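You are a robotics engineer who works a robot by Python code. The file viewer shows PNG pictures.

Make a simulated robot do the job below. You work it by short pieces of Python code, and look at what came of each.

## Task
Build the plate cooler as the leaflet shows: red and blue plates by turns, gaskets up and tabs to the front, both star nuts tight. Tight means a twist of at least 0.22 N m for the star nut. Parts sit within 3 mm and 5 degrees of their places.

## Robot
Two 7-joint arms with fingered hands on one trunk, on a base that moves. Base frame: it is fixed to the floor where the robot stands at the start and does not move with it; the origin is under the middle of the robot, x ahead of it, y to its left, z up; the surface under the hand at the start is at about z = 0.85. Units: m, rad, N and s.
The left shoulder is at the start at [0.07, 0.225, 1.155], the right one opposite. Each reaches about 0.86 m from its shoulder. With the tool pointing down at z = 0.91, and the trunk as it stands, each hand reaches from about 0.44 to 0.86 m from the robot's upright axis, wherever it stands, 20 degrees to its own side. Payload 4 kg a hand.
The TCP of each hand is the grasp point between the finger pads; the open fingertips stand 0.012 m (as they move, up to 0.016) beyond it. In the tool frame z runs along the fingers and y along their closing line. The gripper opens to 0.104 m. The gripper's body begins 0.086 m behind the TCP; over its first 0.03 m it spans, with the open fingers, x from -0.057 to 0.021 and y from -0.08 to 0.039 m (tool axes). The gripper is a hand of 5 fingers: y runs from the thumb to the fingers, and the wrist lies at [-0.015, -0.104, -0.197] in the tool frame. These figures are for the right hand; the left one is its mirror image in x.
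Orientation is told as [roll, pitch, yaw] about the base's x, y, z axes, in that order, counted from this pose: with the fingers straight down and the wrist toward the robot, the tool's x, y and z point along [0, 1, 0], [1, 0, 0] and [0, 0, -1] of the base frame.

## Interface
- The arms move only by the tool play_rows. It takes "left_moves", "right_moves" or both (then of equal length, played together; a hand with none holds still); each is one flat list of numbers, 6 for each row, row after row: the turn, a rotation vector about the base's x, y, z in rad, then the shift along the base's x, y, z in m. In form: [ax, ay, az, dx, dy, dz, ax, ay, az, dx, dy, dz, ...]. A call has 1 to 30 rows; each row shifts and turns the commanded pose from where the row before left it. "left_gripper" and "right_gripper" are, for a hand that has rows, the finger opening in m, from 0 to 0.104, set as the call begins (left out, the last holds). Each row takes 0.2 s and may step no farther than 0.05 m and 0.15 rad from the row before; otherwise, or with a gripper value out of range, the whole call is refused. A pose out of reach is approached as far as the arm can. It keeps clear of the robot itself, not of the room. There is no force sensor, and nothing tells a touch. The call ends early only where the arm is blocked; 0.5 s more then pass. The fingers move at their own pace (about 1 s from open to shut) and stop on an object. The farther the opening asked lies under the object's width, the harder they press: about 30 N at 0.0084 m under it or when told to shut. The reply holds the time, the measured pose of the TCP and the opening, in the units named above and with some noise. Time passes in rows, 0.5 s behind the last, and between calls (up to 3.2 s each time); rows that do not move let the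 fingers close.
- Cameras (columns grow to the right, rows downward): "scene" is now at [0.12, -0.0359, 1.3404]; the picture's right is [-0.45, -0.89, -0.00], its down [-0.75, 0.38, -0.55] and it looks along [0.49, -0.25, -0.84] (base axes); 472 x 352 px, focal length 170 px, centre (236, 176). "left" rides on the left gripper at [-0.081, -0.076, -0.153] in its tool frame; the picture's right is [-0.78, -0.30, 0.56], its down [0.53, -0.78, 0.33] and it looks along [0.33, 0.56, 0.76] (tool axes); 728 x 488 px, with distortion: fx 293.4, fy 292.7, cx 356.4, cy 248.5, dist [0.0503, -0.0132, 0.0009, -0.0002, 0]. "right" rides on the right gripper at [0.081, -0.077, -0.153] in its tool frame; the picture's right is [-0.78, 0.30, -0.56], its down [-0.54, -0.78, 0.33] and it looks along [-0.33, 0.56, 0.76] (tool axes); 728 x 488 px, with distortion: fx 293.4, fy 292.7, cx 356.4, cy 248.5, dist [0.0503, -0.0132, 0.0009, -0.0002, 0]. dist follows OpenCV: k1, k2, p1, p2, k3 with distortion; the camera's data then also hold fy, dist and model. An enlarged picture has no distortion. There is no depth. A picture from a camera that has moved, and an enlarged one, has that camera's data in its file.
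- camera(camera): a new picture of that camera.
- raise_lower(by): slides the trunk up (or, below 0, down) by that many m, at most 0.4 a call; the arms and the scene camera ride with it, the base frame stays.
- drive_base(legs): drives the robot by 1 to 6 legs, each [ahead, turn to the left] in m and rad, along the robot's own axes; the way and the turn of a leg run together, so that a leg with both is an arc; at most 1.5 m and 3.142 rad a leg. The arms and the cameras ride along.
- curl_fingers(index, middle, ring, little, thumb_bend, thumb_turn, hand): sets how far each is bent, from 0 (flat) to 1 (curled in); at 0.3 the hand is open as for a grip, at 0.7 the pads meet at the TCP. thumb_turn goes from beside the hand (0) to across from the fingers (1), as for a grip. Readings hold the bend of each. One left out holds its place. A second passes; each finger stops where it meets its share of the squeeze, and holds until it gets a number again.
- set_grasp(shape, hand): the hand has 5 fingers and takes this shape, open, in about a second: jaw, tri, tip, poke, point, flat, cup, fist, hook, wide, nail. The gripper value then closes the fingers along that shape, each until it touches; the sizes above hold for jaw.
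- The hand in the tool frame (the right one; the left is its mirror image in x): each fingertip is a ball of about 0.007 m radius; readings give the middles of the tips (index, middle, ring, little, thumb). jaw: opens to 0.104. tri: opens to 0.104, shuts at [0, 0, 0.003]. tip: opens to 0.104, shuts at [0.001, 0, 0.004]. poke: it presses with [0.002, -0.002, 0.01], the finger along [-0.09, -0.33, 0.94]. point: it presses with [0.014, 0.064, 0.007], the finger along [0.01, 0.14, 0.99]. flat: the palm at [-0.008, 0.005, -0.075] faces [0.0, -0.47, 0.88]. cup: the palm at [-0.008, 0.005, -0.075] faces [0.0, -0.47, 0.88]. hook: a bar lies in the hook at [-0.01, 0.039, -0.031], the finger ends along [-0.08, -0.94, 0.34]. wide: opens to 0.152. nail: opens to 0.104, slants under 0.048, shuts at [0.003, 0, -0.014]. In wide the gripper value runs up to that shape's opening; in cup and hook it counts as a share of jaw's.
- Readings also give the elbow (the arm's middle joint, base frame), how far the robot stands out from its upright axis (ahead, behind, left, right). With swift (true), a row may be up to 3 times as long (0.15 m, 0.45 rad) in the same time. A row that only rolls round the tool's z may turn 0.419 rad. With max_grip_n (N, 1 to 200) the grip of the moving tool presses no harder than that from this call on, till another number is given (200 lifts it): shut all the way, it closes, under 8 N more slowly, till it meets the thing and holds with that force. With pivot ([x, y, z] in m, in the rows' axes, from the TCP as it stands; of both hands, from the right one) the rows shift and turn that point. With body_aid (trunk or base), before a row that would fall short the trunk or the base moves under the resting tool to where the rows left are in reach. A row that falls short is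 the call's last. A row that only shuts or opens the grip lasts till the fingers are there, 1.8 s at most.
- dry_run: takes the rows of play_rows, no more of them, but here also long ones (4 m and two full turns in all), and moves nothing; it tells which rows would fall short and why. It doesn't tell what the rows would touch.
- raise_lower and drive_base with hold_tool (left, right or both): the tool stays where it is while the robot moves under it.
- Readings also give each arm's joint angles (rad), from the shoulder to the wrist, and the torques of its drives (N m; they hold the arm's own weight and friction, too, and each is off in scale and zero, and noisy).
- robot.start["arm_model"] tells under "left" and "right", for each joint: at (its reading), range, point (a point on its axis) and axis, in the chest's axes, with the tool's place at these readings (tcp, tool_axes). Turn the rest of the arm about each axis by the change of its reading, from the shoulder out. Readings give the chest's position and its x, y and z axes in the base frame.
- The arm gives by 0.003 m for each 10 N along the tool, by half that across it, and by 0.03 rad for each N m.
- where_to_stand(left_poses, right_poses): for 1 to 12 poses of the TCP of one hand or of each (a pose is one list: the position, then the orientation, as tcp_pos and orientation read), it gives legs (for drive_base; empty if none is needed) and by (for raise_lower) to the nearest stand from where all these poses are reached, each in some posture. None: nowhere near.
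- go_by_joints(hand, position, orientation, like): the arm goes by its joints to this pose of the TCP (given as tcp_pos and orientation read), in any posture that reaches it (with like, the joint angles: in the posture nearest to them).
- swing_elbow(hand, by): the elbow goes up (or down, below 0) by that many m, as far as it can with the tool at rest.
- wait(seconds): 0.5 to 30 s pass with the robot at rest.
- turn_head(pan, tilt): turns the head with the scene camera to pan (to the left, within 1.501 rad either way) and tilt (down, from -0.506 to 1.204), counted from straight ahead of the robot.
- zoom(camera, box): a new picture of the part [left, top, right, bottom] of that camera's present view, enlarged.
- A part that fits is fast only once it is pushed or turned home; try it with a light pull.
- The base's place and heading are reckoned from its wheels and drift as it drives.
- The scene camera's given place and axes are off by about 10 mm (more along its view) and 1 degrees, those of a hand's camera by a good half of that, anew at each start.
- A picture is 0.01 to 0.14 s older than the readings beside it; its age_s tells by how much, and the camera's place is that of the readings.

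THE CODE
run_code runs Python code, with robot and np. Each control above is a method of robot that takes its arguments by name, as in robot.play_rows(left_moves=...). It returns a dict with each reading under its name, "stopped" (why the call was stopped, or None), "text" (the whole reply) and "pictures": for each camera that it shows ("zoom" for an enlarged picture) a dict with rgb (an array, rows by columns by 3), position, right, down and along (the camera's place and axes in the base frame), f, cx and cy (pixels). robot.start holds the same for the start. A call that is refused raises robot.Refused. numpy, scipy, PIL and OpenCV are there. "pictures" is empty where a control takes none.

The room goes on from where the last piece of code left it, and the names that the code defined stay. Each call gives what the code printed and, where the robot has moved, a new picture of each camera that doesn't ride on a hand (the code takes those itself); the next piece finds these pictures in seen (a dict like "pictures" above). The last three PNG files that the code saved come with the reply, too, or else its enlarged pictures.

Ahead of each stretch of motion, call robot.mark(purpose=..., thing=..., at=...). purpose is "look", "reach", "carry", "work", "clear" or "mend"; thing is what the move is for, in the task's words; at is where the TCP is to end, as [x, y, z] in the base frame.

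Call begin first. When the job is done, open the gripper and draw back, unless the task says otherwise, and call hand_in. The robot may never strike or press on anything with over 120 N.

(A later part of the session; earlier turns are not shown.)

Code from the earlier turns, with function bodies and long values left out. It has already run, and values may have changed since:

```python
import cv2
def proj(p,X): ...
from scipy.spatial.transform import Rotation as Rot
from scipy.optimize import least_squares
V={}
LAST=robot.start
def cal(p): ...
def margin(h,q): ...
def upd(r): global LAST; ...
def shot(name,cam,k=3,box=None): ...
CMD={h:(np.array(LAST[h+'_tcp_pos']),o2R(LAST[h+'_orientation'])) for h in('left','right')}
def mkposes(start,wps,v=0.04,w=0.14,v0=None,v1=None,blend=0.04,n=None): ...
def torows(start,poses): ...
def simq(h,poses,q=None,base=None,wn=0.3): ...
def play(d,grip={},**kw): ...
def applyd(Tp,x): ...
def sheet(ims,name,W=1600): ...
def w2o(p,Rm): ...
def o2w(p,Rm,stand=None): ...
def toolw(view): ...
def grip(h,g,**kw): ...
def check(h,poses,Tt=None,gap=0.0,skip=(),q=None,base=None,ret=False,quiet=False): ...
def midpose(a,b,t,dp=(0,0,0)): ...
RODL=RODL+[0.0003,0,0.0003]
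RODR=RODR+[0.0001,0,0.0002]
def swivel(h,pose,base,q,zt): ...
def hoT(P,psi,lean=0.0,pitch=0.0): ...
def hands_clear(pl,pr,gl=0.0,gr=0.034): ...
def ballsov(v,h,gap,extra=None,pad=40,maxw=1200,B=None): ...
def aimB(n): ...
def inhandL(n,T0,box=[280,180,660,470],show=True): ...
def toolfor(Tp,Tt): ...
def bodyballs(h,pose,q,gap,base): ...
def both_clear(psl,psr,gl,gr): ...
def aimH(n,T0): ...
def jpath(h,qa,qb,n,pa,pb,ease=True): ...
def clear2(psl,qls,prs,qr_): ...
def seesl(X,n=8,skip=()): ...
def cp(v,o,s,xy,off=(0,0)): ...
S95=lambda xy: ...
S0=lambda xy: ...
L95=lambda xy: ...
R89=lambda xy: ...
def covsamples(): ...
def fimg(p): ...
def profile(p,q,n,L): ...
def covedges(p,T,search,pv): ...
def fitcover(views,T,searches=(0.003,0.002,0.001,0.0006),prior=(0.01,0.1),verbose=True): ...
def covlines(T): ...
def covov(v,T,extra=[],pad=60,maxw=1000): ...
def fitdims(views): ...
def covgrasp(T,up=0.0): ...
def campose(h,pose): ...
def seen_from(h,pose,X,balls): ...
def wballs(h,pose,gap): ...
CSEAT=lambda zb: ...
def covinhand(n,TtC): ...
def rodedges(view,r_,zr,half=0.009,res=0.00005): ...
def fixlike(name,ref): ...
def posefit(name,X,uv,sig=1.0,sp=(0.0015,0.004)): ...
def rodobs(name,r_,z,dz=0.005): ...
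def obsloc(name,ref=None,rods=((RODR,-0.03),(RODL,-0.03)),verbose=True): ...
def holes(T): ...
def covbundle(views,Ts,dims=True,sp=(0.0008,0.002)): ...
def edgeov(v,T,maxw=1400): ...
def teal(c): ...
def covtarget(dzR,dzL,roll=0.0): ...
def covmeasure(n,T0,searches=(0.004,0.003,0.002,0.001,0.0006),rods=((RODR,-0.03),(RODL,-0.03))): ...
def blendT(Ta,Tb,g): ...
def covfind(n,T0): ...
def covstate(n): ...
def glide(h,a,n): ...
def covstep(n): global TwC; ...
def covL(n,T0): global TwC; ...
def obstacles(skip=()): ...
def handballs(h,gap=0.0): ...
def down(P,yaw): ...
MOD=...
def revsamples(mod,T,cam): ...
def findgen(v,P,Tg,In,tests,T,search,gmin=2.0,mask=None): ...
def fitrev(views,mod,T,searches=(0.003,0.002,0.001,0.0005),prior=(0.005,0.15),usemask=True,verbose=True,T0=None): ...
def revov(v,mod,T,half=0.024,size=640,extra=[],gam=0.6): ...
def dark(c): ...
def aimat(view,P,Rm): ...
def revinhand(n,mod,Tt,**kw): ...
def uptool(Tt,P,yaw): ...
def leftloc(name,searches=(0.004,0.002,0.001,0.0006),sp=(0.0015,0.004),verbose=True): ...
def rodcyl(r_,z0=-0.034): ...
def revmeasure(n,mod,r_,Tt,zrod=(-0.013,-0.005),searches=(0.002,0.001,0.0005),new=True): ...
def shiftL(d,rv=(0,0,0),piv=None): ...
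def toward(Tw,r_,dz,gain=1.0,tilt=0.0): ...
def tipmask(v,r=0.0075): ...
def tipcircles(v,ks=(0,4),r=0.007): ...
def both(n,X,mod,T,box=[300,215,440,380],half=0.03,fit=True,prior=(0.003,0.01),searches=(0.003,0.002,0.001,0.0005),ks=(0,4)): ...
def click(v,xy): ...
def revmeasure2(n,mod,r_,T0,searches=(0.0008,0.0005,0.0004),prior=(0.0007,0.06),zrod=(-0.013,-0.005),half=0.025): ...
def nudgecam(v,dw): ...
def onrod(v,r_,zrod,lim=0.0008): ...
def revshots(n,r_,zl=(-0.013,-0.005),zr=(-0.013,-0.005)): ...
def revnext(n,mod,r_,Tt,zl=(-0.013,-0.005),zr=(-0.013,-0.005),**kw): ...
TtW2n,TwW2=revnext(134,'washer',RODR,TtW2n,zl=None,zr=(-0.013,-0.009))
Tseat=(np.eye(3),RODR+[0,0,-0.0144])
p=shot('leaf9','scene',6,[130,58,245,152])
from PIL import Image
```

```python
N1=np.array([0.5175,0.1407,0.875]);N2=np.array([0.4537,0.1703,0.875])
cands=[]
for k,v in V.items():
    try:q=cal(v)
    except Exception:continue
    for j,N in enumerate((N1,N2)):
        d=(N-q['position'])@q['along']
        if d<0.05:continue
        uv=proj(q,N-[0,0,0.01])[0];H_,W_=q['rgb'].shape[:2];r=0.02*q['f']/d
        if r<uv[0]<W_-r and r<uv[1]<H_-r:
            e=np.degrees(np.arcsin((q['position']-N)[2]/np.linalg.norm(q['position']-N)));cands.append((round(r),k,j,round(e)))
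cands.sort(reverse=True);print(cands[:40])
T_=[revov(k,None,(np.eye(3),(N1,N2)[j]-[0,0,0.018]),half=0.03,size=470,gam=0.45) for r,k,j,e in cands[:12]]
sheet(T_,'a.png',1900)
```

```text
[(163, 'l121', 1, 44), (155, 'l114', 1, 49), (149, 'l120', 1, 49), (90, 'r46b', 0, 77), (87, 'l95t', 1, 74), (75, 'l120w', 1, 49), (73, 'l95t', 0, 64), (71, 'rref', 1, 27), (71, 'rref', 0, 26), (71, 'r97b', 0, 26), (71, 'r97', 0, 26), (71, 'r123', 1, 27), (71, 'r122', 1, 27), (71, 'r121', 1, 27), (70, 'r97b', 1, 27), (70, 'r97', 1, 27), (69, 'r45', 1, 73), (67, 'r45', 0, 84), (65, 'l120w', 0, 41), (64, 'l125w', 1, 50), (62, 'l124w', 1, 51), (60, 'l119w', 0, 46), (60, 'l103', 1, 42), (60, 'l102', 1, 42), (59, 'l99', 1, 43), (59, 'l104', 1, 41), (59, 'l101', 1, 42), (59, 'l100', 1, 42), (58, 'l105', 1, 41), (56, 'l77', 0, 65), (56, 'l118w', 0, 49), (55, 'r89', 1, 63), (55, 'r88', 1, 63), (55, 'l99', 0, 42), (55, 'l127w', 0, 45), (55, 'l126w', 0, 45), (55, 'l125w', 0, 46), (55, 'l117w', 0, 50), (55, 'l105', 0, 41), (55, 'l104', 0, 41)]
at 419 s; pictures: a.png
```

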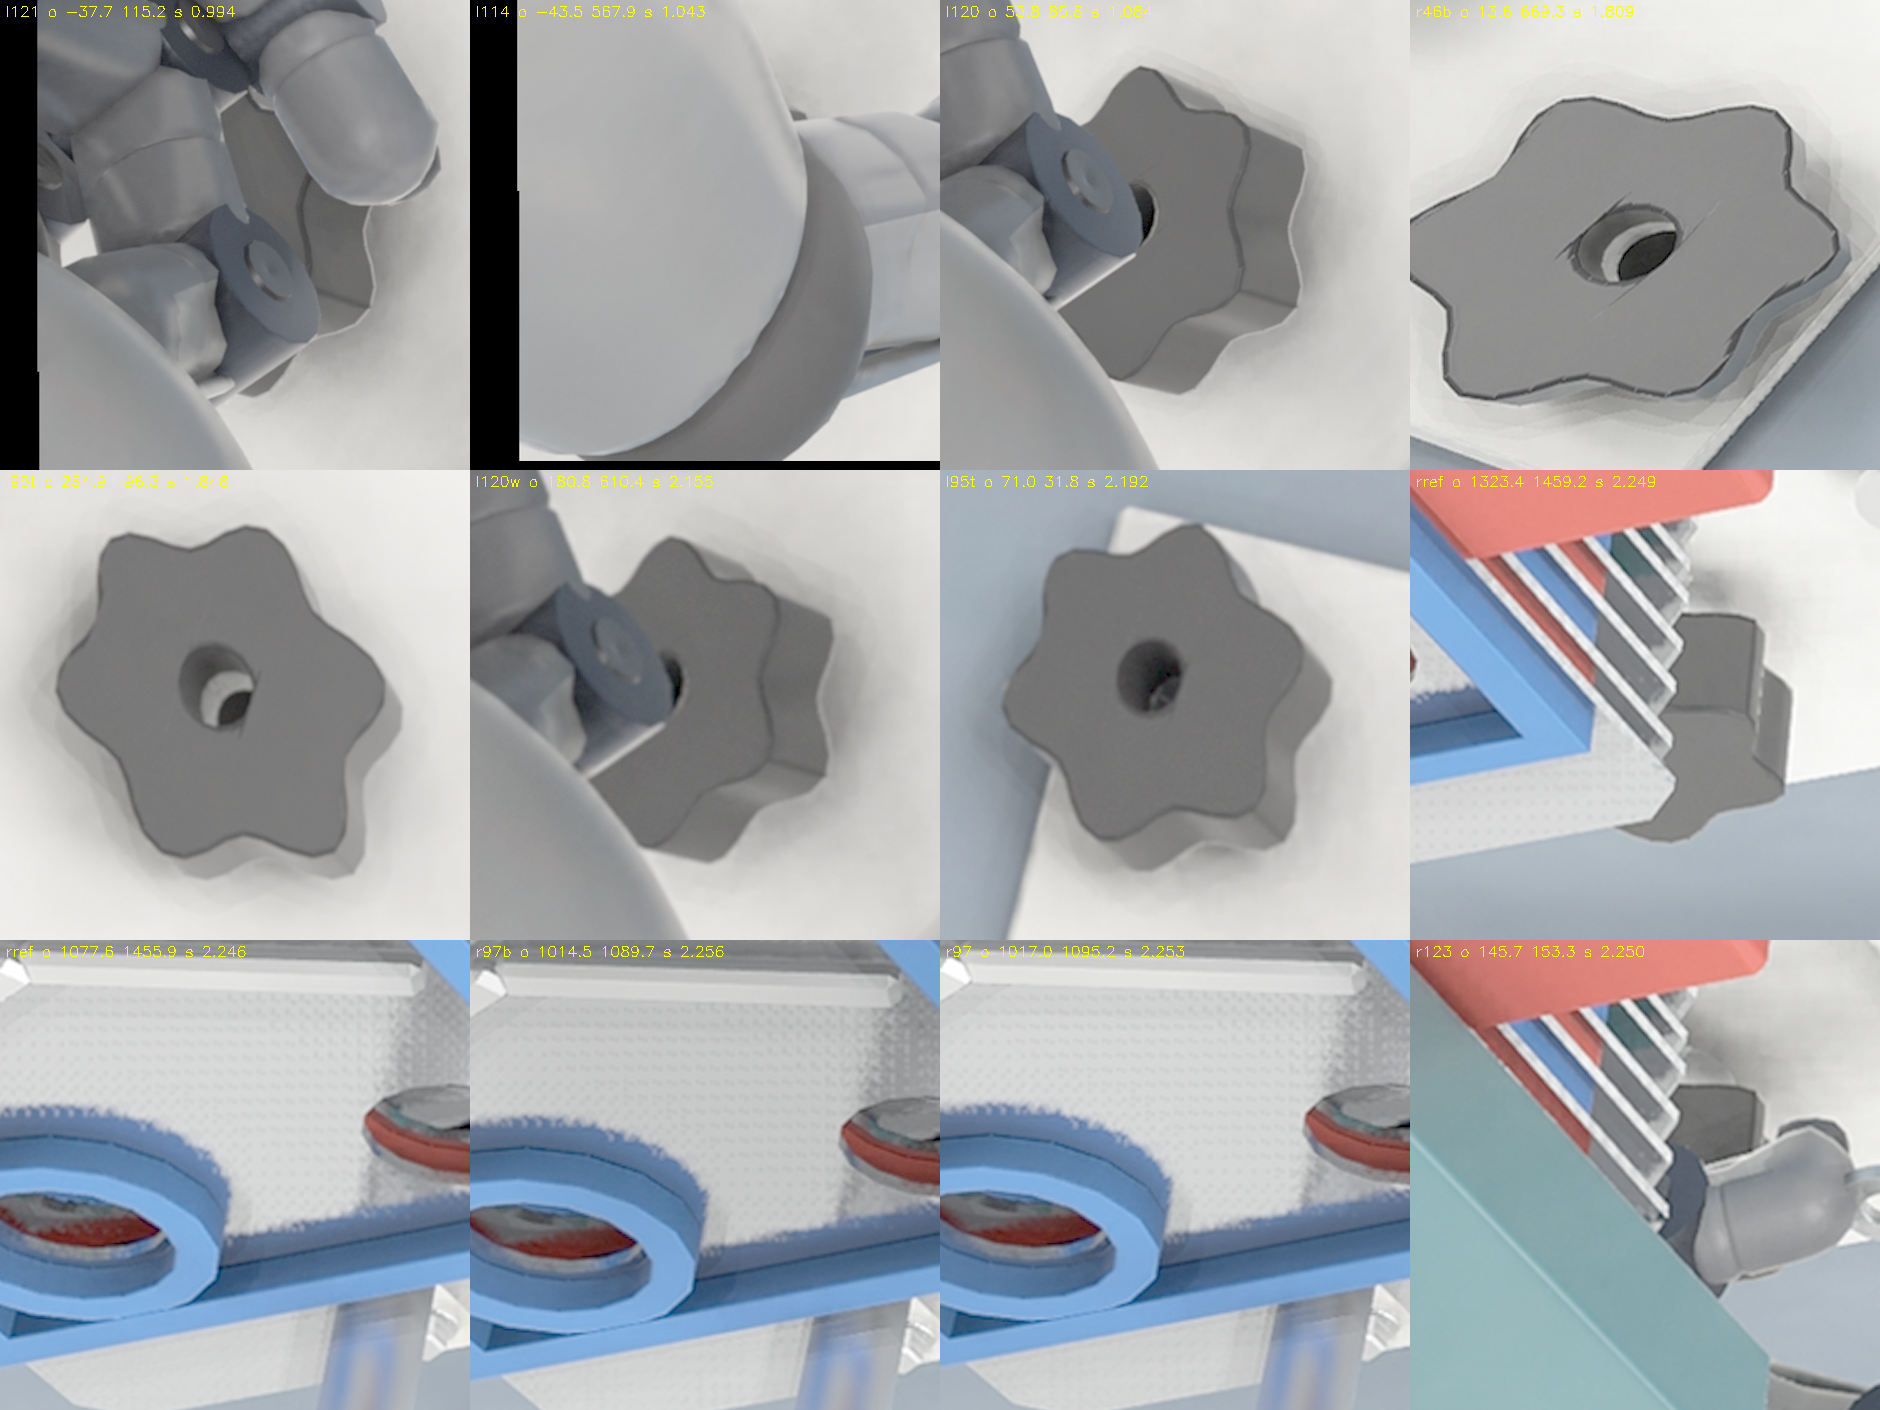

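```python
NH=0.022;NK=0.012
NS=dict(r0=0.0173,a1=0.002,a2=0.0)
def nutr(th):return NS['r0']+NS['a1']*np.cos(6*th)+NS['a2']*np.cos(12*th)
if '_revsamples0' not in globals():_revsamples0=revsamples
def revsamples(mod,T,cam):
    if not mod.get('star'):return _revsamples0(mod,T,cam)
    Rm,t=T;o=Rm.T@(cam-t);th=np.radians(np.arange(0,360,4.));xy=lambda a:np.c_[nutr(a)*np.cos(a),nutr(a)*np.sin(a)]
    P=xy(th);Tg=xy(th+1e-4)-P;Tg/=np.linalg.norm(Tg,axis=1)[:,None];In=np.c_[-Tg[:,1],Tg[:,0]];S=[]
    for p_,tg,i_ in zip(P,Tg,In):
        d=o[:2]-p_;d/=np.linalg.norm(d);face=-(i_@d)
        if face<-0.15:S.append(([*p_,NH-0.0002],[*tg,0],[*i_,0],None))
        elif face>0.15 and mod.get('near',True):S.append(([*(p_+i_*0.0002),NH-0.0001],[*tg,0],[*i_,0],None))
        if face>0.2:
            ss=p_+d*np.arange(1,30)[:,None]*0.001
            if (np.linalg.norm(ss,axis=1)>nutr(np.arctan2(ss[:,1],ss[:,0]))).all():S.append(([*p_,NH-NK],[*tg,0],[*i_,0],None))
    for a in np.arange(0,2*np.pi,np.pi/10):
        c,s=np.cos(a),np.sin(a);S.append(([0.0043*c,0.0043*s,NH],[-s,c,0],[c,s,0],None))
    return [np.array([s[i] for s in S],float) for i in range(3)]+[[s[3] for s in S]]
MOD['nut']={'star':True}
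Rz=lambda a:Rot.from_rotvec([0,0,a]).as_matrix()
TN1=(Rz(np.radians(21)),N1-[0,0,NH]);TN2=(Rz(np.radians(15)),N2-[0,0,NH])
out=[]
for v,T_ in(('l95t',TN2),('l95t',TN1),('l120',TN2),('r46b',TN1),('r45',TN1),('r45',TN2)):
    Tf,s=fitrev([v],'nut',T_,searches=(0.002,0.001,0.0006,0.0004),prior=(0.003,0.03),usemask=False)
    print(v,'yaw',np.degrees(np.arctan2(Tf[0][1,0],Tf[0][0,0])).round(1))
    out.append(revov(v,'nut',Tf,half=0.033,size=630,gam=0.45))
sheet(out,'a.png',1900)
```

```text
rev n [118] med mm 0.06 inl 110 c [0.4526 0.1716 0.8608] axis [-0.023  0.016  1.   ]
l95t yaw 15.8
rev n [122] med mm 0.06 inl 102 c [0.5153 0.1422 0.8599] axis [-0.043  0.016  0.999]
l95t yaw 21.6
rev n [101] med mm 0.08 inl 88 c [0.4528 0.1693 0.8548] axis [-0.039 -0.007  0.999]
l120 yaw 15.5
rev n [77] med mm 0.18 inl 41 c [0.5154 0.1389 0.8541] axis [0.16  0.01  0.987]
r46b yaw 20.9
rev n [99] med mm 0.09 inl 70 c [0.519  0.1406 0.8603] axis [ 0.012 -0.044  0.999]
r45 yaw 21.5
rev n [90] med mm 0.15 inl 52 c [0.4507 0.1725 0.8503] axis [ 0.162 -0.092  0.983]
r45 yaw 15.7
at 419 s; pictures: a.png
```

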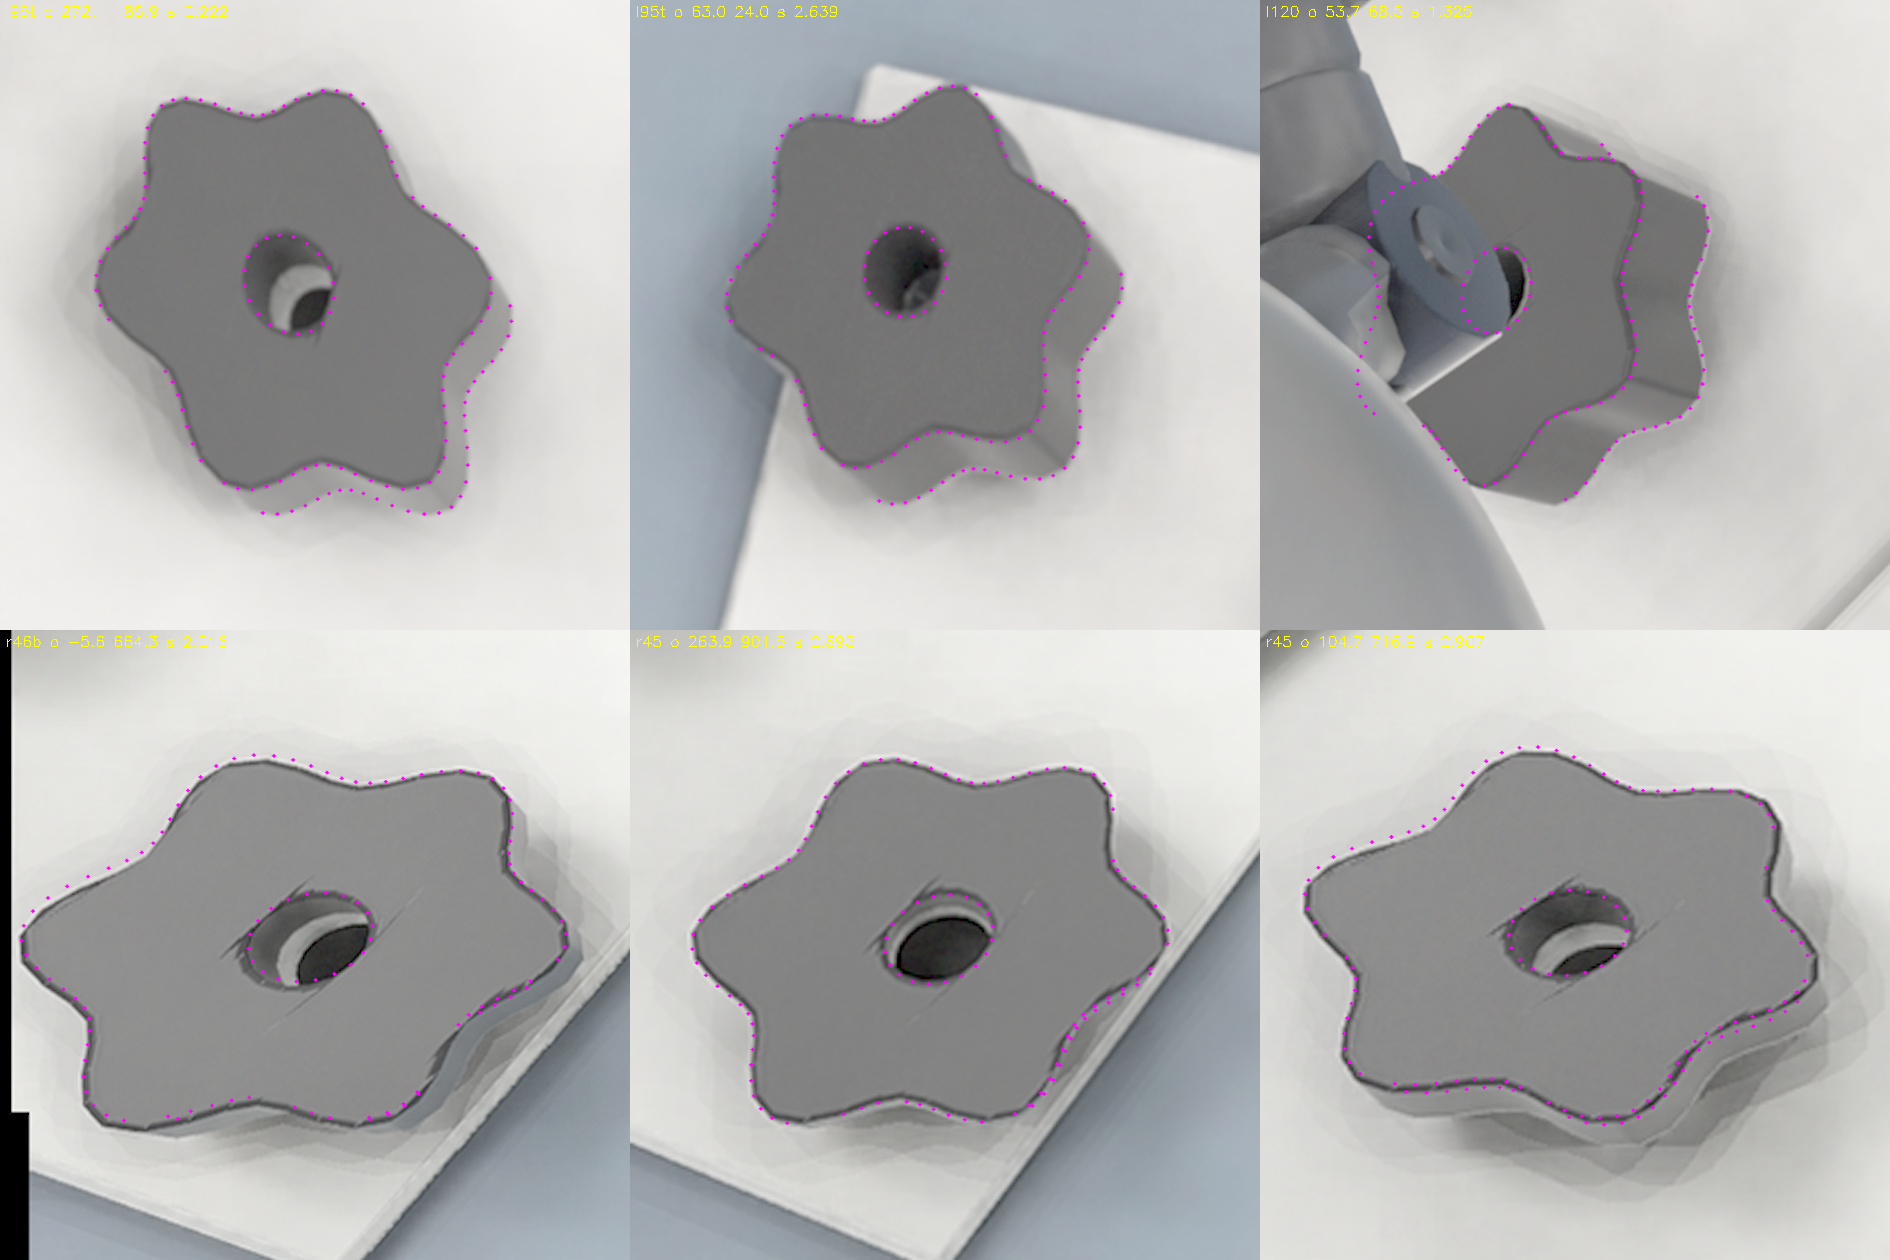

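```python
def shapefit(items,it=3):
    """items: list of (view,T init); fits r0,a1,a2,NK with per-item pose, z held near its prior"""
    global NK
    Ts=[T for _,T in items]
    for k in range(it):
        s=[0.0012,0.0007,0.0005][min(k,2)];E=[]
        for (v,_),T in zip(items,Ts):
            q=cal(V[v]);E.append((q,)+findgen(v,*revsamples(MOD['nut'],T,q['position']),T,s,mask=None))
        th=[np.arctan2(e[1][:,1],e[1][:,0]) for e in E];rr=[np.hypot(e[1][:,0],e[1][:,1]) for e in E]
        def res(x):
            r=[]
            for j,((q,P,uv,n),T) in enumerate(zip(E,Ts)):
                P2=P.copy();o=rr[j]>0.01;dr=x[0]+x[1]*np.cos(6*th[j])+x[2]*np.cos(12*th[j]);P2[o,:2]*=(1+dr/rr[j])[o,None];P2[P[:,2]<NH-0.005,2]-=x[3]
                Rm,t=applyd(T,x[4+6*j:10+6*j]);r.append(((proj(q,P2@Rm.T+t)-uv)*n).sum(1)*np.linalg.norm(t-q['position'])/q['f']/0.0001)
                r.append(np.repeat(np.r_[(t[2]-items[j][1][1][2])/0.001,Rm[:2,2]/0.008]/2,4))
            return np.concatenate(r)
        o=least_squares(res,np.zeros(4+6*len(E)),loss='cauchy',x_scale=1e-3);x=o.x
        NS['r0']+=x[0];NS['a1']+=x[1];NS['a2']+=x[2];NK+=x[3];Ts=[applyd(T,x[4+6*j:10+6*j]) for j,T in enumerate(Ts)]
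        print({k_:round(v_*1e3,2) for k_,v_ in NS.items()},round(NK*1e3,2),[np.round(T[1],4) for T in Ts])
    return Ts
NS.update(r0=0.0177,a1=0.0021)
items=[('l95t',(TN2[0],TN2[1].copy())),('l95t',(TN1[0],TN1[1].copy())),('l120',(TN2[0],TN2[1].copy()))]
items=[(v,(T[0],np.r_[fitrev([v],'nut',T,searches=(0.002,0.001),prior=(0.001,0.01),usemask=False,verbose=False)[0][1][:2],0.853])) for v,T in items]
Ts=shapefit(items,4)
sheet([revov(v,'nut',T,half=0.03,size=630,gam=0.45) for (v,_),T in zip(items,Ts)],'a.png',1900)
```

```text
{'r0': np.float64(17.72), 'a1': np.float64(2.04), 'a2': np.float64(-0.01)} 11.84 [array([0.4541, 0.1704, 0.8533]), array([0.5178, 0.1407, 0.8533]), array([0.4533, 0.17  , 0.8531])]
{'r0': np.float64(17.73), 'a1': np.float64(2.05), 'a2': np.float64(-0.0)} 11.62 [array([0.4541, 0.1704, 0.8533]), array([0.5176, 0.1408, 0.8537]), array([0.4542, 0.1702, 0.8522])]
{'r0': np.float64(17.73), 'a1': np.float64(2.05), 'a2': np.float64(-0.0)} 11.61 [array([0.4541, 0.1704, 0.8532]), array([0.5176, 0.1408, 0.8537]), array([0.4542, 0.1703, 0.8522])]
{'r0': np.float64(17.73), 'a1': np.float64(2.05), 'a2': np.float64(-0.0)} 11.6 [array([0.4541, 0.1704, 0.8532]), array([0.5175, 0.1408, 0.8537]), array([0.4542, 0.1702, 0.8522])]
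at 419 s; pictures: a.png
```

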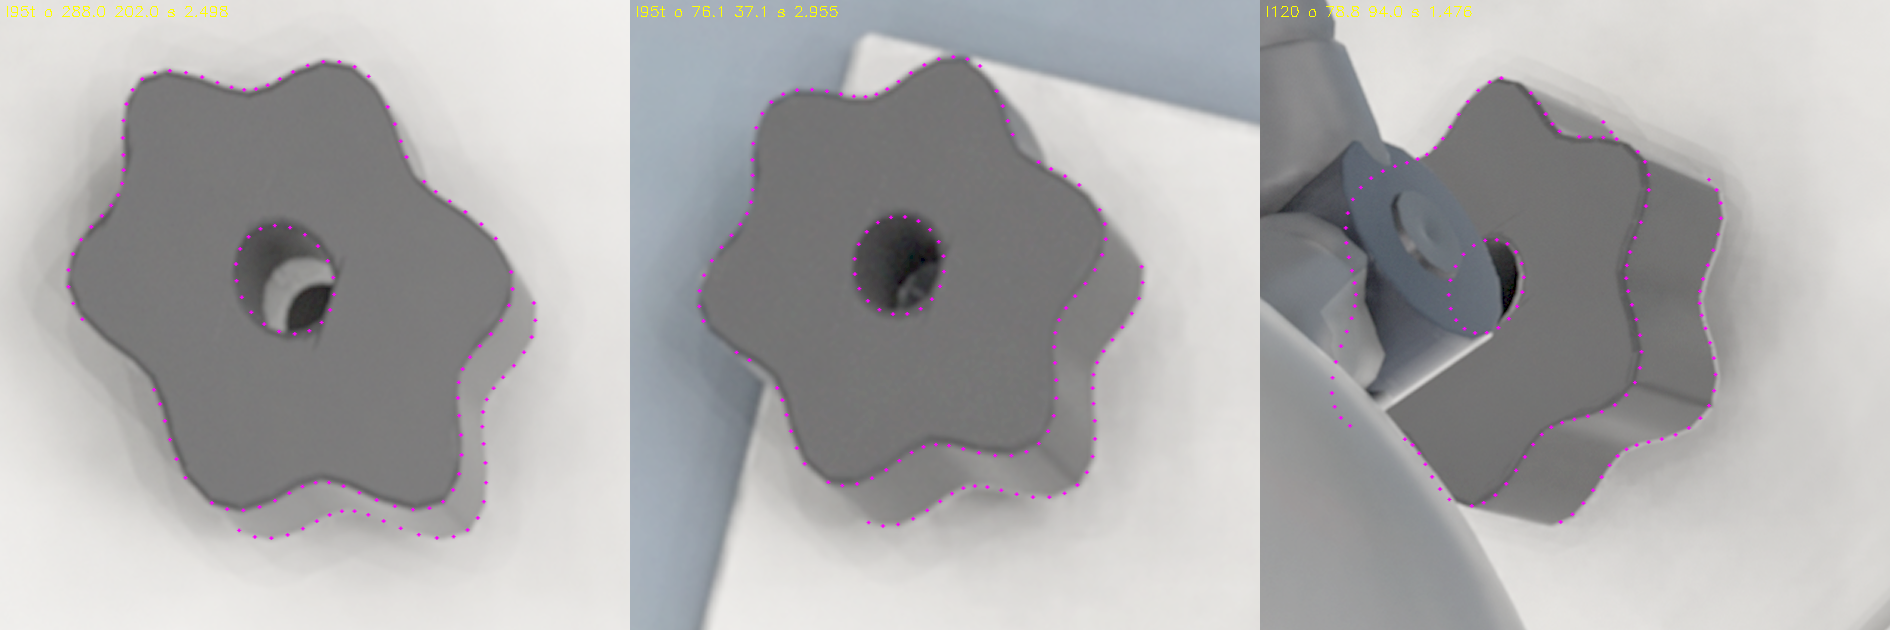

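```python
TN2=(Rz(np.radians(15.7)),np.array([0.4541,0.1703,0.853]));TN1=(Rz(np.radians(21.5)),np.array([0.5176,0.1408,0.853]));NK=0.0117
print([ (j['range']) for j in robot.start['arm_model']['left']['joints']] if 'joints' in robot.start['arm_model']['left'] else robot.start['arm_model']['left'])
for nm,rod in(('L',RODL),('R',RODR)):
    Pn=rod+[0,0,0.012]
    q0=check('left',mkposes(CMD['left'],[w2o(*down(Pn+[0,0,0.03],np.radians(-50))),w2o(*down(Pn,np.radians(-50)))]),gap=0.05,quiet=True)
    for sg in(1,-1):
        yws=np.arange(-50,sg*190-50,sg*10);poses=[w2o(*down(Pn,np.radians(y))) for y in yws];qs=simq('left',poses,q0)
        for y,ps_,(q_,e) in list(zip(yws,poses,qs))[::2]:
            w,_=check('left',[ps_],gap=0.05,q=q_,ret=True,quiet=True,skip=('rodL','rodR','sl1','sl2','cov','handle','stack'))
            print(nm,y,np.round(q_,2),'e %.4f m %.2f'%(e,margin('left',q_)),[(n,k,round(v*1e3)) for (n,k),(v,i) in sorted(w.items(),key=lambda kv:kv[1][0])[:2]])
```

```text
{'at': [1.6455, -0.05794, -1.06709, 1.55491, 0.92293, -2.0101, 1.31266], 'range': [[-1.15192, 2.96706], [-0.40143, 2.56563], [-2.56563, 2.56563], [0.03491, 2.51327], [-2.86234, 2.86234], [-2.00713, 2.00713], [-3.00197, 3.00197]], 'point': [[0.0698, 0.1553, 0.0], [0.0698, 0.2253, 0.0], [0.1684, 0.2195, 0.0074], [0.3966, 0.1887, 0.0342], [0.4095, 0.101, 0.0831], [0.3945, -0.0835, 0.184], [0.4276, -0.0835, 0.1401]], 'axis': [[0.0, -1.0, 0.0002], [-0.0748, 0.0002, 0.9972], [-0.9955, 0.058, -0.0747], [0.0376, -0.4821, -0.8753], [0.071, 0.875, -0.4789], [-0.7721, -0.2557, -0.5818], [-0.6018, 0.0, 0.7986]], 'slides': [False, False, False, False, False, False, False], 'tcp': [0.499, -0.0985, -0.0132], 'tool_axes': [[-0.0004, 1.0, -0.0002], [1.0, 0.0004, 0.0], [0.0, -0.0002, -1.0]]}
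L -50 [ 1.36  0.95 -1.25  1.99  1.24 -1.17  0.47] e 0.0000 m 0.53 [('hand', 'tabs1', 70), ('hand', 'base', 92)]
L -30 [ 1.39  0.9  -1.29  2.06  1.03 -1.34  0.92] e 0.0000 m 0.45 [('hand', 'tabs1', 65), ('hand', 'base', 92)]
L -10 [ 1.46  0.81 -1.37  2.07  0.93 -1.56  1.33] e 0.0000 m 0.44 [('hand', 'tabs1', 59), ('hand', 'base', 92)]
L 10 [ 1.57  0.71 -1.5   2.02  0.96 -1.75  1.7 ] e 0.0000 m 0.26 [('hand', 'tabs1', 54), ('hand', 'base', 92)]
L 30 [ 1.71  0.59 -1.67  1.92  1.11 -1.85  2.07] e 0.0000 m 0.16 [('hand', 'tabs1', 52), ('hand', 'base', 92)]
L 50 [ 1.84  0.47 -1.85  1.78  1.35 -1.86  2.4 ] e 0.0000 m 0.14 [('hand', 'tabs1', 53), ('hand', 'base', 92)]
L 70 [ 1.93  0.36 -2.    1.62  1.61 -1.85  2.65] e 0.0000 m 0.16 [('hand', 'tabs1', 56), ('hand', 'base', 93)]
L 90 [ 1.97  0.27 -2.12  1.45  1.86 -1.84  2.86] e 0.0000 m 0.14 [('hand', 'tabs1', 62), ('hand', 'base', 93)]
L 110 [ 2.06  0.14 -2.37  1.29  2.21 -1.76  2.99] e 0.0000 m 0.01 [('hand', 'tabs1', 68), ('hand', 'base', 93)]
L 130 [ 1.91  0.09 -2.37  0.88  2.33 -1.96  2.99] e 0.0461 m 0.01 [('hand', 'tabs1', 67), ('hand', 'base', 92)]
L -50 [ 1.36  0.95 -1.25  1.99  1.24 -1.17  0.47] e 0.0000 m 0.53 [('hand', 'tabs1', 70), ('hand', 'base', 92)]
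L -70 [ 1.35  0.94 -1.22  1.87  1.52 -1.12 -0.04] e 0.0000 m 0.64 [('hand', 'tabs1', 63), ('hand', 'base', 92)]
L -90 [ 1.33  0.89 -1.18  1.72  1.75 -1.22 -0.51] e 0.0000 m 0.79 [('hand', 'tabs1', 57), ('hand', 'base', 92)]
L -110 [ 1.33  0.79 -1.15  1.55  1.9  -1.41 -0.9 ] e 0.0000 m 0.60 [('hand', 'tabs1', 53), ('hand', 'base', 92)]
L -130 [ 1.37  0.69 -1.18  1.39  1.99 -1.61 -1.24] e 0.0000 m 0.40 [('hand', 'tabs1', 52), ('hand', 'base', 92)]
L -150 [ 1.44  0.59 -1.28  1.24  2.05 -1.79 -1.57] e 0.0000 m 0.22 [('hand', 'tabs1', 52), ('hand', 'base', 92)]
L -170 [ 1.53  0.49 -1.43  1.13  2.1  -1.93 -1.9 ] e 0.0000 m 0.08 [('hand', 'tabs1', 52), ('hand', 'base', 92)]
L -190 [ 1.67  0.4  -1.71  1.07  2.18 -1.98 -2.27] e 0.0000 m 0.03 [('hand', 'tabs1', 55), ('hand', 'base', 92)]
L -210 [ 1.78  0.32 -1.91  1.08  2.18 -2.   -2.62] e 0.0000 m 0.01 [('hand', 'tabs1', 60), ('hand', 'base', 92)]
L -230 [ 1.82  0.28 -1.97  1.16  2.07 -2.01 -2.91] e 0.0000 m 0.00 [('hand', 'tabs1', 67), ('hand', 'base', 92)]
R -50 [ 1.46  0.4  -1.36  1.67  1.07 -1.24  0.71] e 0.0000 m 0.77 [('hand', 'tabs-1', 49), ('hand', 'other', 55)]
R -30 [ 1.5   0.33 -1.42  1.69  0.94 -1.41  1.12] e 0.0000 m 0.59 [('hand', 'other', 44), ('hand', 'tabs-1', 49)]
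R -10 [ 1.56  0.24 -1.5   1.64  0.92 -1.59  1.49] e 0.0000 m 0.42 [('hand', 'other', 47), ('hand', 'tabs-1', 53)]
R 10 [ 1.65  0.13 -1.61  1.52  1.03 -1.72  1.82] e 0.0000 m 0.28 [('hand', 'tabs-1', 58), ('hand', 'other', 65)]
R 30 [ 1.73  0.01 -1.72  1.36  1.21 -1.81  2.1 ] e 0.0000 m 0.20 [('hand', 'other', 54), ('arm', 'other', 61)]
R 50 [ 1.79 -0.11 -1.83  1.14  1.43 -1.87  2.33] e 0.0000 m 0.14 [('hand', 'other', 63), ('hand', 'tabs-1', 65)]
R 70 [ 1.78 -0.22 -1.91  0.88  1.62 -1.95  2.51] e 0.0000 m 0.06 [('hand', 'tabs-1', 58), ('hand', 'other', 86)]
R 90 [ 1.78 -0.37 -2.13  0.56  1.92 -2.01  2.64] e 0.0000 m 0.00 [('hand', 'tabs-1', 52), ('arm', 'other', 87)]
R 110 [ 1.8  -0.37 -2.31  0.51  2.25 -2.01  2.91] e 0.0167 m 0.00 [('hand', 'tabs-1', 49), ('hand', 'base', 93)]
R 130 [ 1.78 -0.37 -2.57  0.38  2.62 -2.01  2.99] e 0.0467 m 0.00 [('hand', 'tabs-1', 48), ('hand', 'other', 88)]
R -50 [ 1.46  0.4  -1.36  1.67  1.07 -1.24  0.71] e 0.0000 m 0.77 [('hand', 'tabs-1', 49), ('hand', 'other', 55)]
R -70 [ 1.44  0.42 -1.33  1.58  1.31 -1.13  0.23] e 0.0000 m 0.82 [('hand', 'tabs-1', 51), ('hand', 'other', 70)]
R -90 [ 1.41  0.39 -1.27  1.44  1.57 -1.16 -0.29] e 0.0000 m 0.79 [('hand', 'tabs-1', 56), ('hand', 'base', 93)]
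R -110 [ 1.4   0.3  -1.21  1.24  1.75 -1.32 -0.75] e 0.0000 m 0.69 [('hand', 'tabs-1', 63), ('hand', 'base', 93)]
R -130 [ 1.43  0.18 -1.2   1.01  1.86 -1.53 -1.16] e 0.0000 m 0.47 [('hand', 'tabs-1', 66), ('hand', 'base', 93)]
R -150 [ 1.49  0.03 -1.24  0.72  1.92 -1.75 -1.56] e 0.0000 m 0.25 [('hand', 'tabs-1', 59), ('hand', 'base', 93)]
R -170 [ 1.57 -0.22 -1.33  0.25  1.89 -1.99 -2.07] e 0.0000 m 0.02 [('hand', 'tabs-1', 53), ('hand', 'base', 93)]
R -190 [ 1.7  -0.3  -2.38  0.25  2.8  -1.99 -2.48] e 0.0163 m 0.02 [('hand', 'tabs-1', 49), ('hand', 'other', 87)]
R -210 [ 1.66 -0.3  -2.12  0.25  2.39 -1.99 -2.79] e 0.0498 m 0.02 [('hand', 'tabs-1', 48), ('hand', 'other', 88)]
R -230 [ 1.61 -0.3  -1.76  0.25  1.94 -1.99 -2.86] e 0.1093 m 0.02 [('hand', 'tabs-1', 48), ('hand', 'other', 88)]
at 419 s; pictures: none, as the robot has not moved
```

```python
pc_,Rc_=o2w(*CMD['left'])
def nutgrasp(TN,yaw):
    Rg=down([0,0,0],yaw)[1];return TN[1]+[0,0,NH-0.006]-Rg@np.array([0,-0.0007,0.004]),Rg
pg,Rg=nutgrasp(TN2,np.radians(45.7))
wps=[w2o(pc_+[0,0,0.05],Rc_),w2o(np.array([0.43,0.06,1.05]),midpose((pc_,Rc_),(pg,Rg),0.62)[1]),w2o(pg+[0,0,0.10],midpose((pc_,Rc_),(pg,Rg),0.93)[1]),w2o(pg+[0,0,0.04],Rg)]
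ps=mkposes(CMD['left'],wps,v=0.04,v0=0.015,v1=0.01,blend=0.035);q_=check('left',ps,gap=0.03)
check('left',[w2o(pg+[0,0,0.04],Rg)],gap=0.104,q=q_);q_=check('left',[w2o(pg+[0,0,z],Rg) for z in(0.03,0.015,0)],gap=0.056,q=q_)
pe,Re=down(RODL+[0,0,0.03],np.radians(80))
check('left',mkposes(w2o(pg,Rg),[w2o(pg+[0,0,0.14],midpose((pg,Rg),(pe,Re),0.3)[1]),w2o(pe+[0,0.02,0.03],Re),w2o(pe,Re)]),gap=0.034,q=q_,skip=('nut2',))
print(robot.dry_run(left_moves=torows(CMD['left'],ps+[w2o(pg,Rg),w2o(pg+[0,0,0.14],midpose((pg,Rg),(pe,Re),0.3)[1]),w2o(pe,Re)]).ravel().tolist())['text'])
```

```text
rows 19 near: [('hand', 'rodR', 8, 0), ('hand', 'sl2', 12, 0), ('hand', 'nut2', 27, 18), ('hand', 'cov', 27, 0), ('hand', 'rodL', 29, 8), ('hand', 'handle', 34, 0), ('hand', 'stack', 39, 0), ('hand', 'nut1', 39, 18), ('hand', 'sl1', 44, 8)]
  ik err max 0.0000 margin 0.31 q end [ 1.47  0.9  -1.71  1.84  0.88 -1.69  2.07]
rows 1 near: [('hand', 'nut2', 40, 0), ('hand', 'trib', 41, 0), ('hand', 'trayp', 49, 0)]
  ik err max 0.0000 margin 0.31 q end [ 1.47  0.9  -1.71  1.84  0.88 -1.69  2.07]
rows 3 near: [('hand', 'nut2', 1, 2), ('hand', 'trayp', 9, 2), ('hand', 'table', 11, 2), ('hand', 'trib', 16, 2), ('hand', 'nut1', 26, 2), ('hand', 'cov', 33, 2), ('hand', 'rodL', 35, 2), ('hand', 'sl1', 36, 2), ('hand', 'stack', 47, 2)]
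  ik err max 0.0000 margin 0.33 q end [ 1.37  0.88 -1.7   1.8   0.81 -1.64  2.1 ]
rows 10 near: [('hand', 'rodL', 24, 9), ('hand', 'nut1', 30, 0), ('hand', 'trayp', 34, 0), ('hand', 'sl1', 35, 9), ('hand', 'table', 36, 0), ('hand', 'trib', 37, 0), ('hand', 'handle', 45, 9)]
  ik err max 0.0000 margin 0.10 q end [ 2.05  0.28 -2.14  1.53  1.82 -1.8   2.73]
every row is in reach
left fingertips at the last pose, as now bent (base frame): [[0.406, 0.066, 1.052], [0.392, 0.042, 1.086], [0.375, 0.04, 1.094], [0.363, 0.042, 1.101], [0.399, 0.021, 1.053]]
at 419 s; pictures: scene
```

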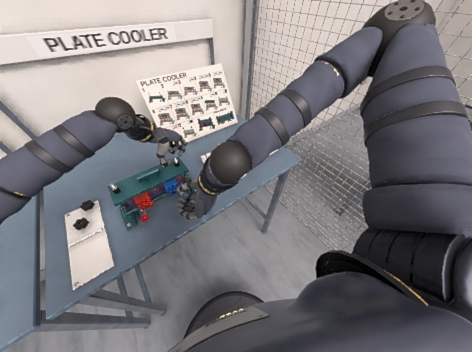

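```python
pg,Rg=nutgrasp(TN1,np.radians(51.5))
wps=[w2o(pc_+[0,0,0.055],Rc_),w2o(np.array([0.48,0.05,1.05]),midpose((pc_,Rc_),(pg,Rg),0.62)[1]),w2o(pg+[0,0,0.10],midpose((pc_,Rc_),(pg,Rg),0.93)[1]),w2o(pg+[0,0,0.04],Rg)]
ps=mkposes(CMD['left'],wps,v=0.04,v0=0.015,v1=0.01,blend=0.035);q_=check('left',ps,gap=0.03)
check('left',[w2o(pg+[0,0,0.04],Rg)],gap=0.104,q=q_);q_=check('left',[w2o(pg+[0,0,z],Rg) for z in(0.03,0.015,0)],gap=0.056,q=q_)
check('left',mkposes(w2o(pg,Rg),[w2o(pg+[0,0,0.14],midpose((pg,Rg),(pe,Re),0.3)[1]),w2o(pe+[0.01,0.01,0.03],Re),w2o(pe,Re)]),gap=0.034,q=q_,skip=('nut1',))
print(list(obstacles().keys()))
print(robot.dry_run(left_moves=torows(CMD['left'],ps+[w2o(pg,Rg),w2o(pg+[0,0,0.14],midpose((pg,Rg),(pe,Re),0.3)[1]),w2o(pe,Re)]).ravel().tolist())['text'])
```

```text
rows 20 near: [('hand', 'rodR', 8, 0), ('hand', 'sl2', 12, 0), ('hand', 'cov', 27, 0), ('hand', 'nut1', 27, 19), ('hand', 'handle', 34, 0), ('hand', 'stack', 39, 0), ('hand', 'rodL', 46, 8), ('hand', 'nut2', 48, 19), ('hand', 'trayp', 49, 19)]
  ik err max 0.0000 margin 0.34 q end [ 1.48  0.7  -1.7   1.5   0.93 -1.66  2.03]
rows 1 near: [('hand', 'cov', 35, 0), ('hand', 'nut1', 40, 0), ('hand', 'stack', 44, 0), ('hand', 'trayp', 49, 0), ('hand', 'base', 50, 0)]
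  ik err max 0.0000 margin 0.34 q end [ 1.48  0.7  -1.7   1.5   0.93 -1.66  2.03]
rows 3 near: [('hand', 'nut1', 2, 2), ('hand', 'trayp', 9, 2), ('hand', 'table', 11, 2), ('hand', 'nut2', 28, 2), ('hand', 'cov', 32, 2), ('hand', 'rodL', 34, 2), ('hand', 'sl1', 38, 2), ('arm', 'rodL', 41, 2), ('hand', 'stack', 46, 2)]
  ik err max 0.0000 margin 0.36 q end [ 1.39  0.68 -1.69  1.45  0.87 -1.61  2.05]
rows 10 near: [('hand', 'rodL', 24, 9), ('hand', 'trayp', 34, 0), ('hand', 'sl1', 35, 9), ('hand', 'table', 37, 0), ('hand', 'nut2', 41, 0), ('hand', 'handle', 45, 9), ('hand', 'cov', 47, 0)]
  ik err max 0.0000 margin 0.08 q end [ 2.04  0.28 -2.13  1.53  1.81 -1.81  2.73]
['rodL', 'rodR', 'base', 'table', 'rack', 'capR', 'capB', 'leaf', 'wall', 'fence', 'stack', 'tabs1', 'tabs-1', 'sign', 'post', 'rib', 'foot', 'trayp', 'trib', 'sl1', 'sl2', 'nut1', 'nut2', 'cov', 'handle', 'feet']
every row is in reach
left fingertips at the last pose, as now bent (base frame): [[0.405, 0.065, 1.052], [0.392, 0.042, 1.086], [0.374, 0.039, 1.094], [0.362, 0.041, 1.101], [0.399, 0.021, 1.053]]
at 419 s; pictures: scene
```

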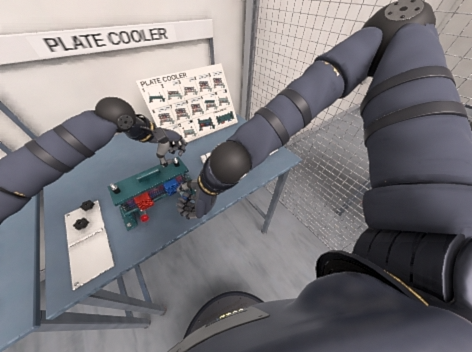

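```python
robot.mark(purpose='reach',thing='star nut 1',at=[float(x) for x in w2o(pg,Rg)[0]])
play({'left':ps})
upd(robot.set_grasp(shape='tri',hand='left'));print(LAST['left_fingertips'],LAST['left_finger_gap'])
shot('l136','left',6,[300,190,500,370])
TN1m,s=fitrev(['l136'],'nut',TN1,searches=(0.005,0.003,0.0015,0.0007,0.0004),prior=(0.003,0.01))
tl=toolw('l136');print('in tool',np.round(tl[1].T@(TN1m[1]-tl[0])*1e3,1),'yaw',np.degrees(np.arctan2(TN1m[0][1,0],TN1m[0][0,0])).round(1))
sheet([revov('l136','nut',TN1m,half=0.045,size=1000,gam=0.45)],'a.png')
```

```text
left rows 20 p [0.5156 0.1629 0.912 ] err [ 1.1 -0.  -1. ] [ 0.003  0.002 -0.001] gap 0.0306 q [1.258, 0.695, -1.367, 1.492, 0.728, -1.794, 1.902]
["left joints allow a turn about the tool's z of: [3.316, -1.571]"]
[[-0.0078, 0.0563, 0.0042], [0.0089, 0.0527, 0.0041], [0.0248, -0.0073, -0.0549], [0.036, -0.0075, -0.0624], [-0.0005, -0.0586, 0.0015]] 0.0996
rev n [131] med mm 0.06 inl 120 c [0.5154 0.1395 0.8524] axis [-0.005 -0.018  1.   ]
in tool [ 1.9 -1.  60.3] yaw 21.3
at 424 s; pictures: scene, a.png
```

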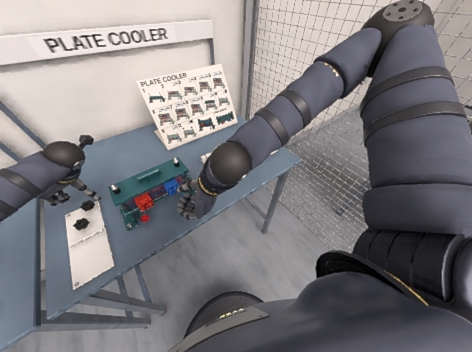

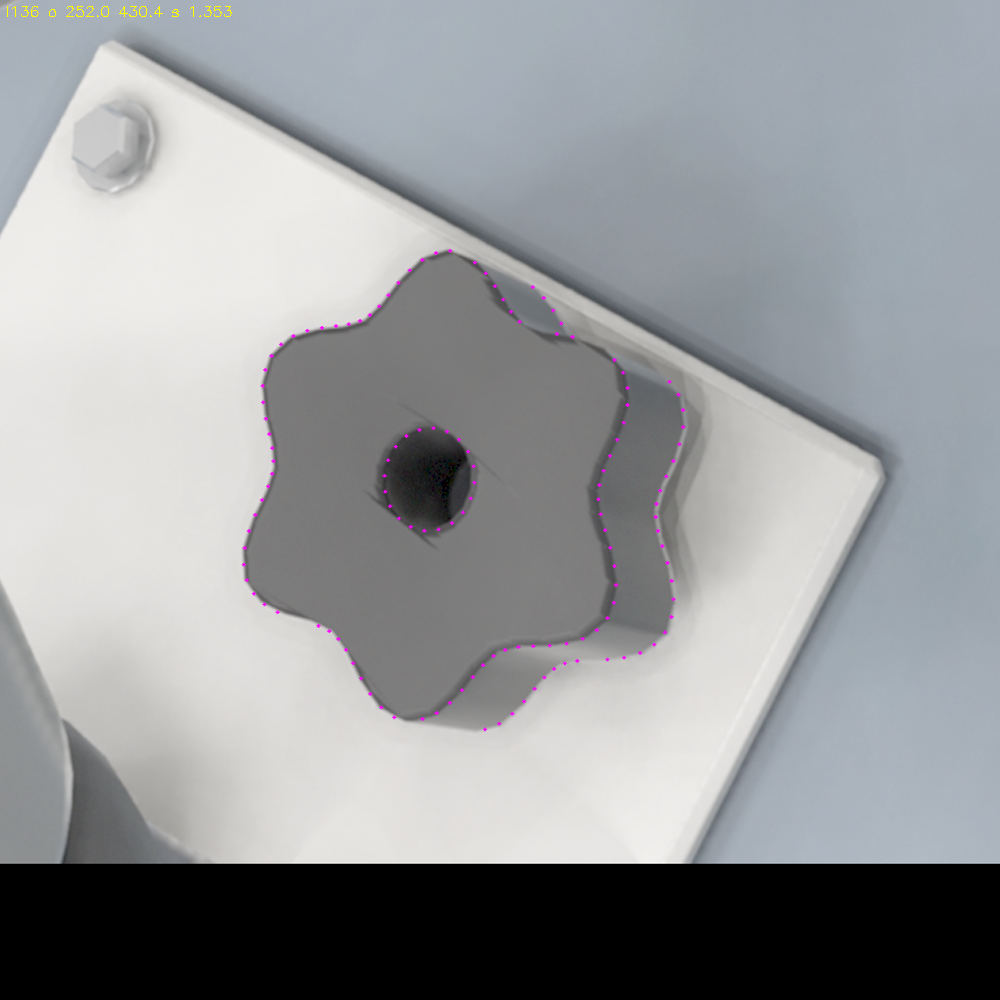

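```python
pg,Rg=nutgrasp(TN1m,np.radians(51.3));tg=aimat('l136',pg,Rg)
ps=mkposes(CMD['left'],[tg],v=0.012,v0=0.008,v1=0.004);check('left',ps,gap=0.058)
play({'left':ps},{'left':0.058},max_grip_n=200)
shot('l137','left',6,[270,190,500,400])
TN1m,s=fitrev(['l137'],'nut',TN1m,searches=(0.003,0.0015,0.0007,0.0004),prior=(0.003,0.01))
tl=toolw('l137');print('in tool',np.round(tl[1].T@(TN1m[1]-tl[0])*1e3,1),'yaw',np.degrees(np.arctan2(TN1m[0][1,0],TN1m[0][0,0])).round(1),LAST['left_fingertips'])
sheet([revov('l137','nut',TN1m,half=0.05,size=1000,gam=0.45,extra=tipcircles('l137',(0,1,4)))],'a.png')
```

```text
to go [ -1.7   1.1 -40.3]
rows 4 near: [('hand', 'nut1', 3, 3), ('hand', 'trayp', 8, 3), ('hand', 'table', 11, 3), ('hand', 'nut2', 26, 3), ('hand', 'cov', 32, 3), ('hand', 'rodL', 34, 3), ('hand', 'sl1', 38, 3), ('arm', 'rodL', 41, 3), ('hand', 'stack', 46, 3)]
  ik err max 0.0000 margin 0.25 q end [ 1.28  0.69 -1.51  1.46  0.77 -1.68  1.98]
left rows 4 p [0.5115 0.1643 0.8742] err [-1.3  0.3  1.5] [-0.001  0.002  0.002] gap 0.0514 q [1.192, 0.684, -1.379, 1.466, 0.686, -1.733, 1.93]
["left joints allow a turn about the tool's z of: [3.316, -1.396]"]
rev n [133] med mm 0.07 inl 121 c [0.5161 0.1397 0.8517] axis [ 0.001 -0.015  1.   ]
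in tool [-0.8 -0.3 21. ] yaw 21.3 [[-0.0076, 0.0337, 0.0033], [0.009, 0.0319, 0.004], [0.0243, -0.0067, -0.0561], [0.0361, -0.0075, -0.0631], [-0.0003, -0.0308, 0.0034]]
at 425 s; pictures: scene, a.png
```

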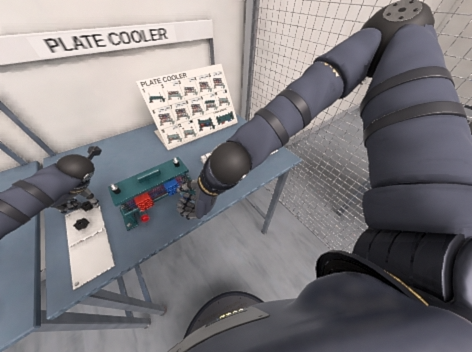

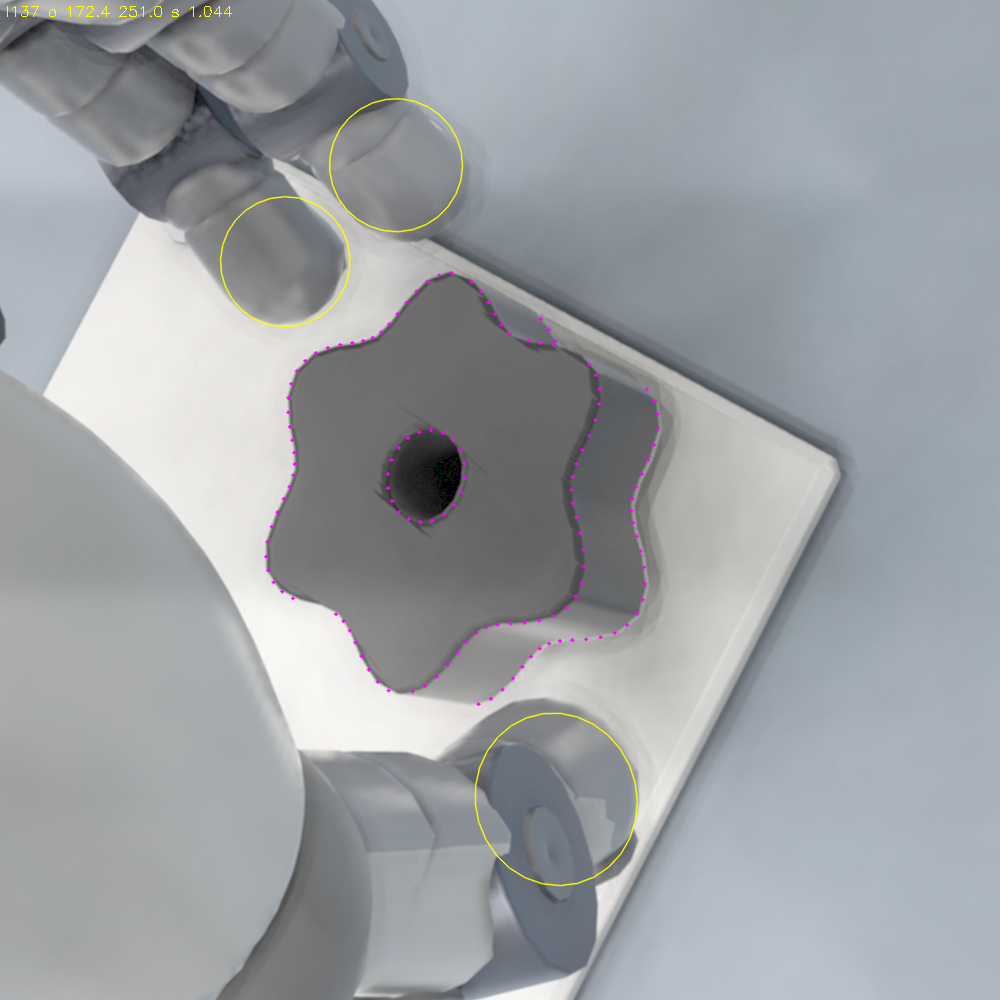

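```python
dW=TN1m[1]-(tl[0]+tl[1]@np.array([0.0002,-0.0003,0.0196]));a_=shiftL(dW)
play({'left':[a_]*5},{'left':0.0},max_grip_n=15);print(LAST['left_fingertips'],LAST['left_bend'])
shot('l138','left',6,[270,190,500,400])
TN1m,s=fitrev(['l138'],'nut',TN1m,searches=(0.003,0.0015,0.0007,0.0004),prior=(0.003,0.05))
tl=toolw('l138');print('in tool',np.round(tl[1].T@(TN1m[1]-tl[0])*1e3,1),np.round(tl[1].T@TN1m[0][:,2],3),'yaw',np.degrees(np.arctan2(TN1m[0][1,0],TN1m[0][0,0])).round(1))
sheet([revov('l138','nut',TN1m,half=0.045,size=1000,gam=0.45,extra=tipcircles('l138',(0,1,4)))],'a.png')
```

```text
left rows 5 p [0.513  0.1617 0.8724] err [-0.6 -1.7  1.2] [-0.001  0.002  0.002] gap 0.0288 q [1.19, 0.679, -1.381, 1.457, 0.684, -1.73, 1.93]
["left joints allow a turn about the tool's z of: [3.142, -1.396]"]
[[-0.0095, 0.0206, 0.0041], [0.0082, 0.021, 0.004], [0.0253, -0.0078, -0.0554], [0.0354, -0.0075, -0.062], [0.0007, -0.0264, 0.0023]] [0.59, 0.59, 0.95, 0.96, 0.57, 1.0]
rev n [122] med mm 0.07 inl 100 c [0.5144 0.1382 0.8518] axis [ 0.005 -0.012  1.   ]
in tool [ 0.7 -1.8 19.3] [-0.009 -0.005 -1.   ] yaw 19.0
at 427 s; pictures: scene, a.png
```

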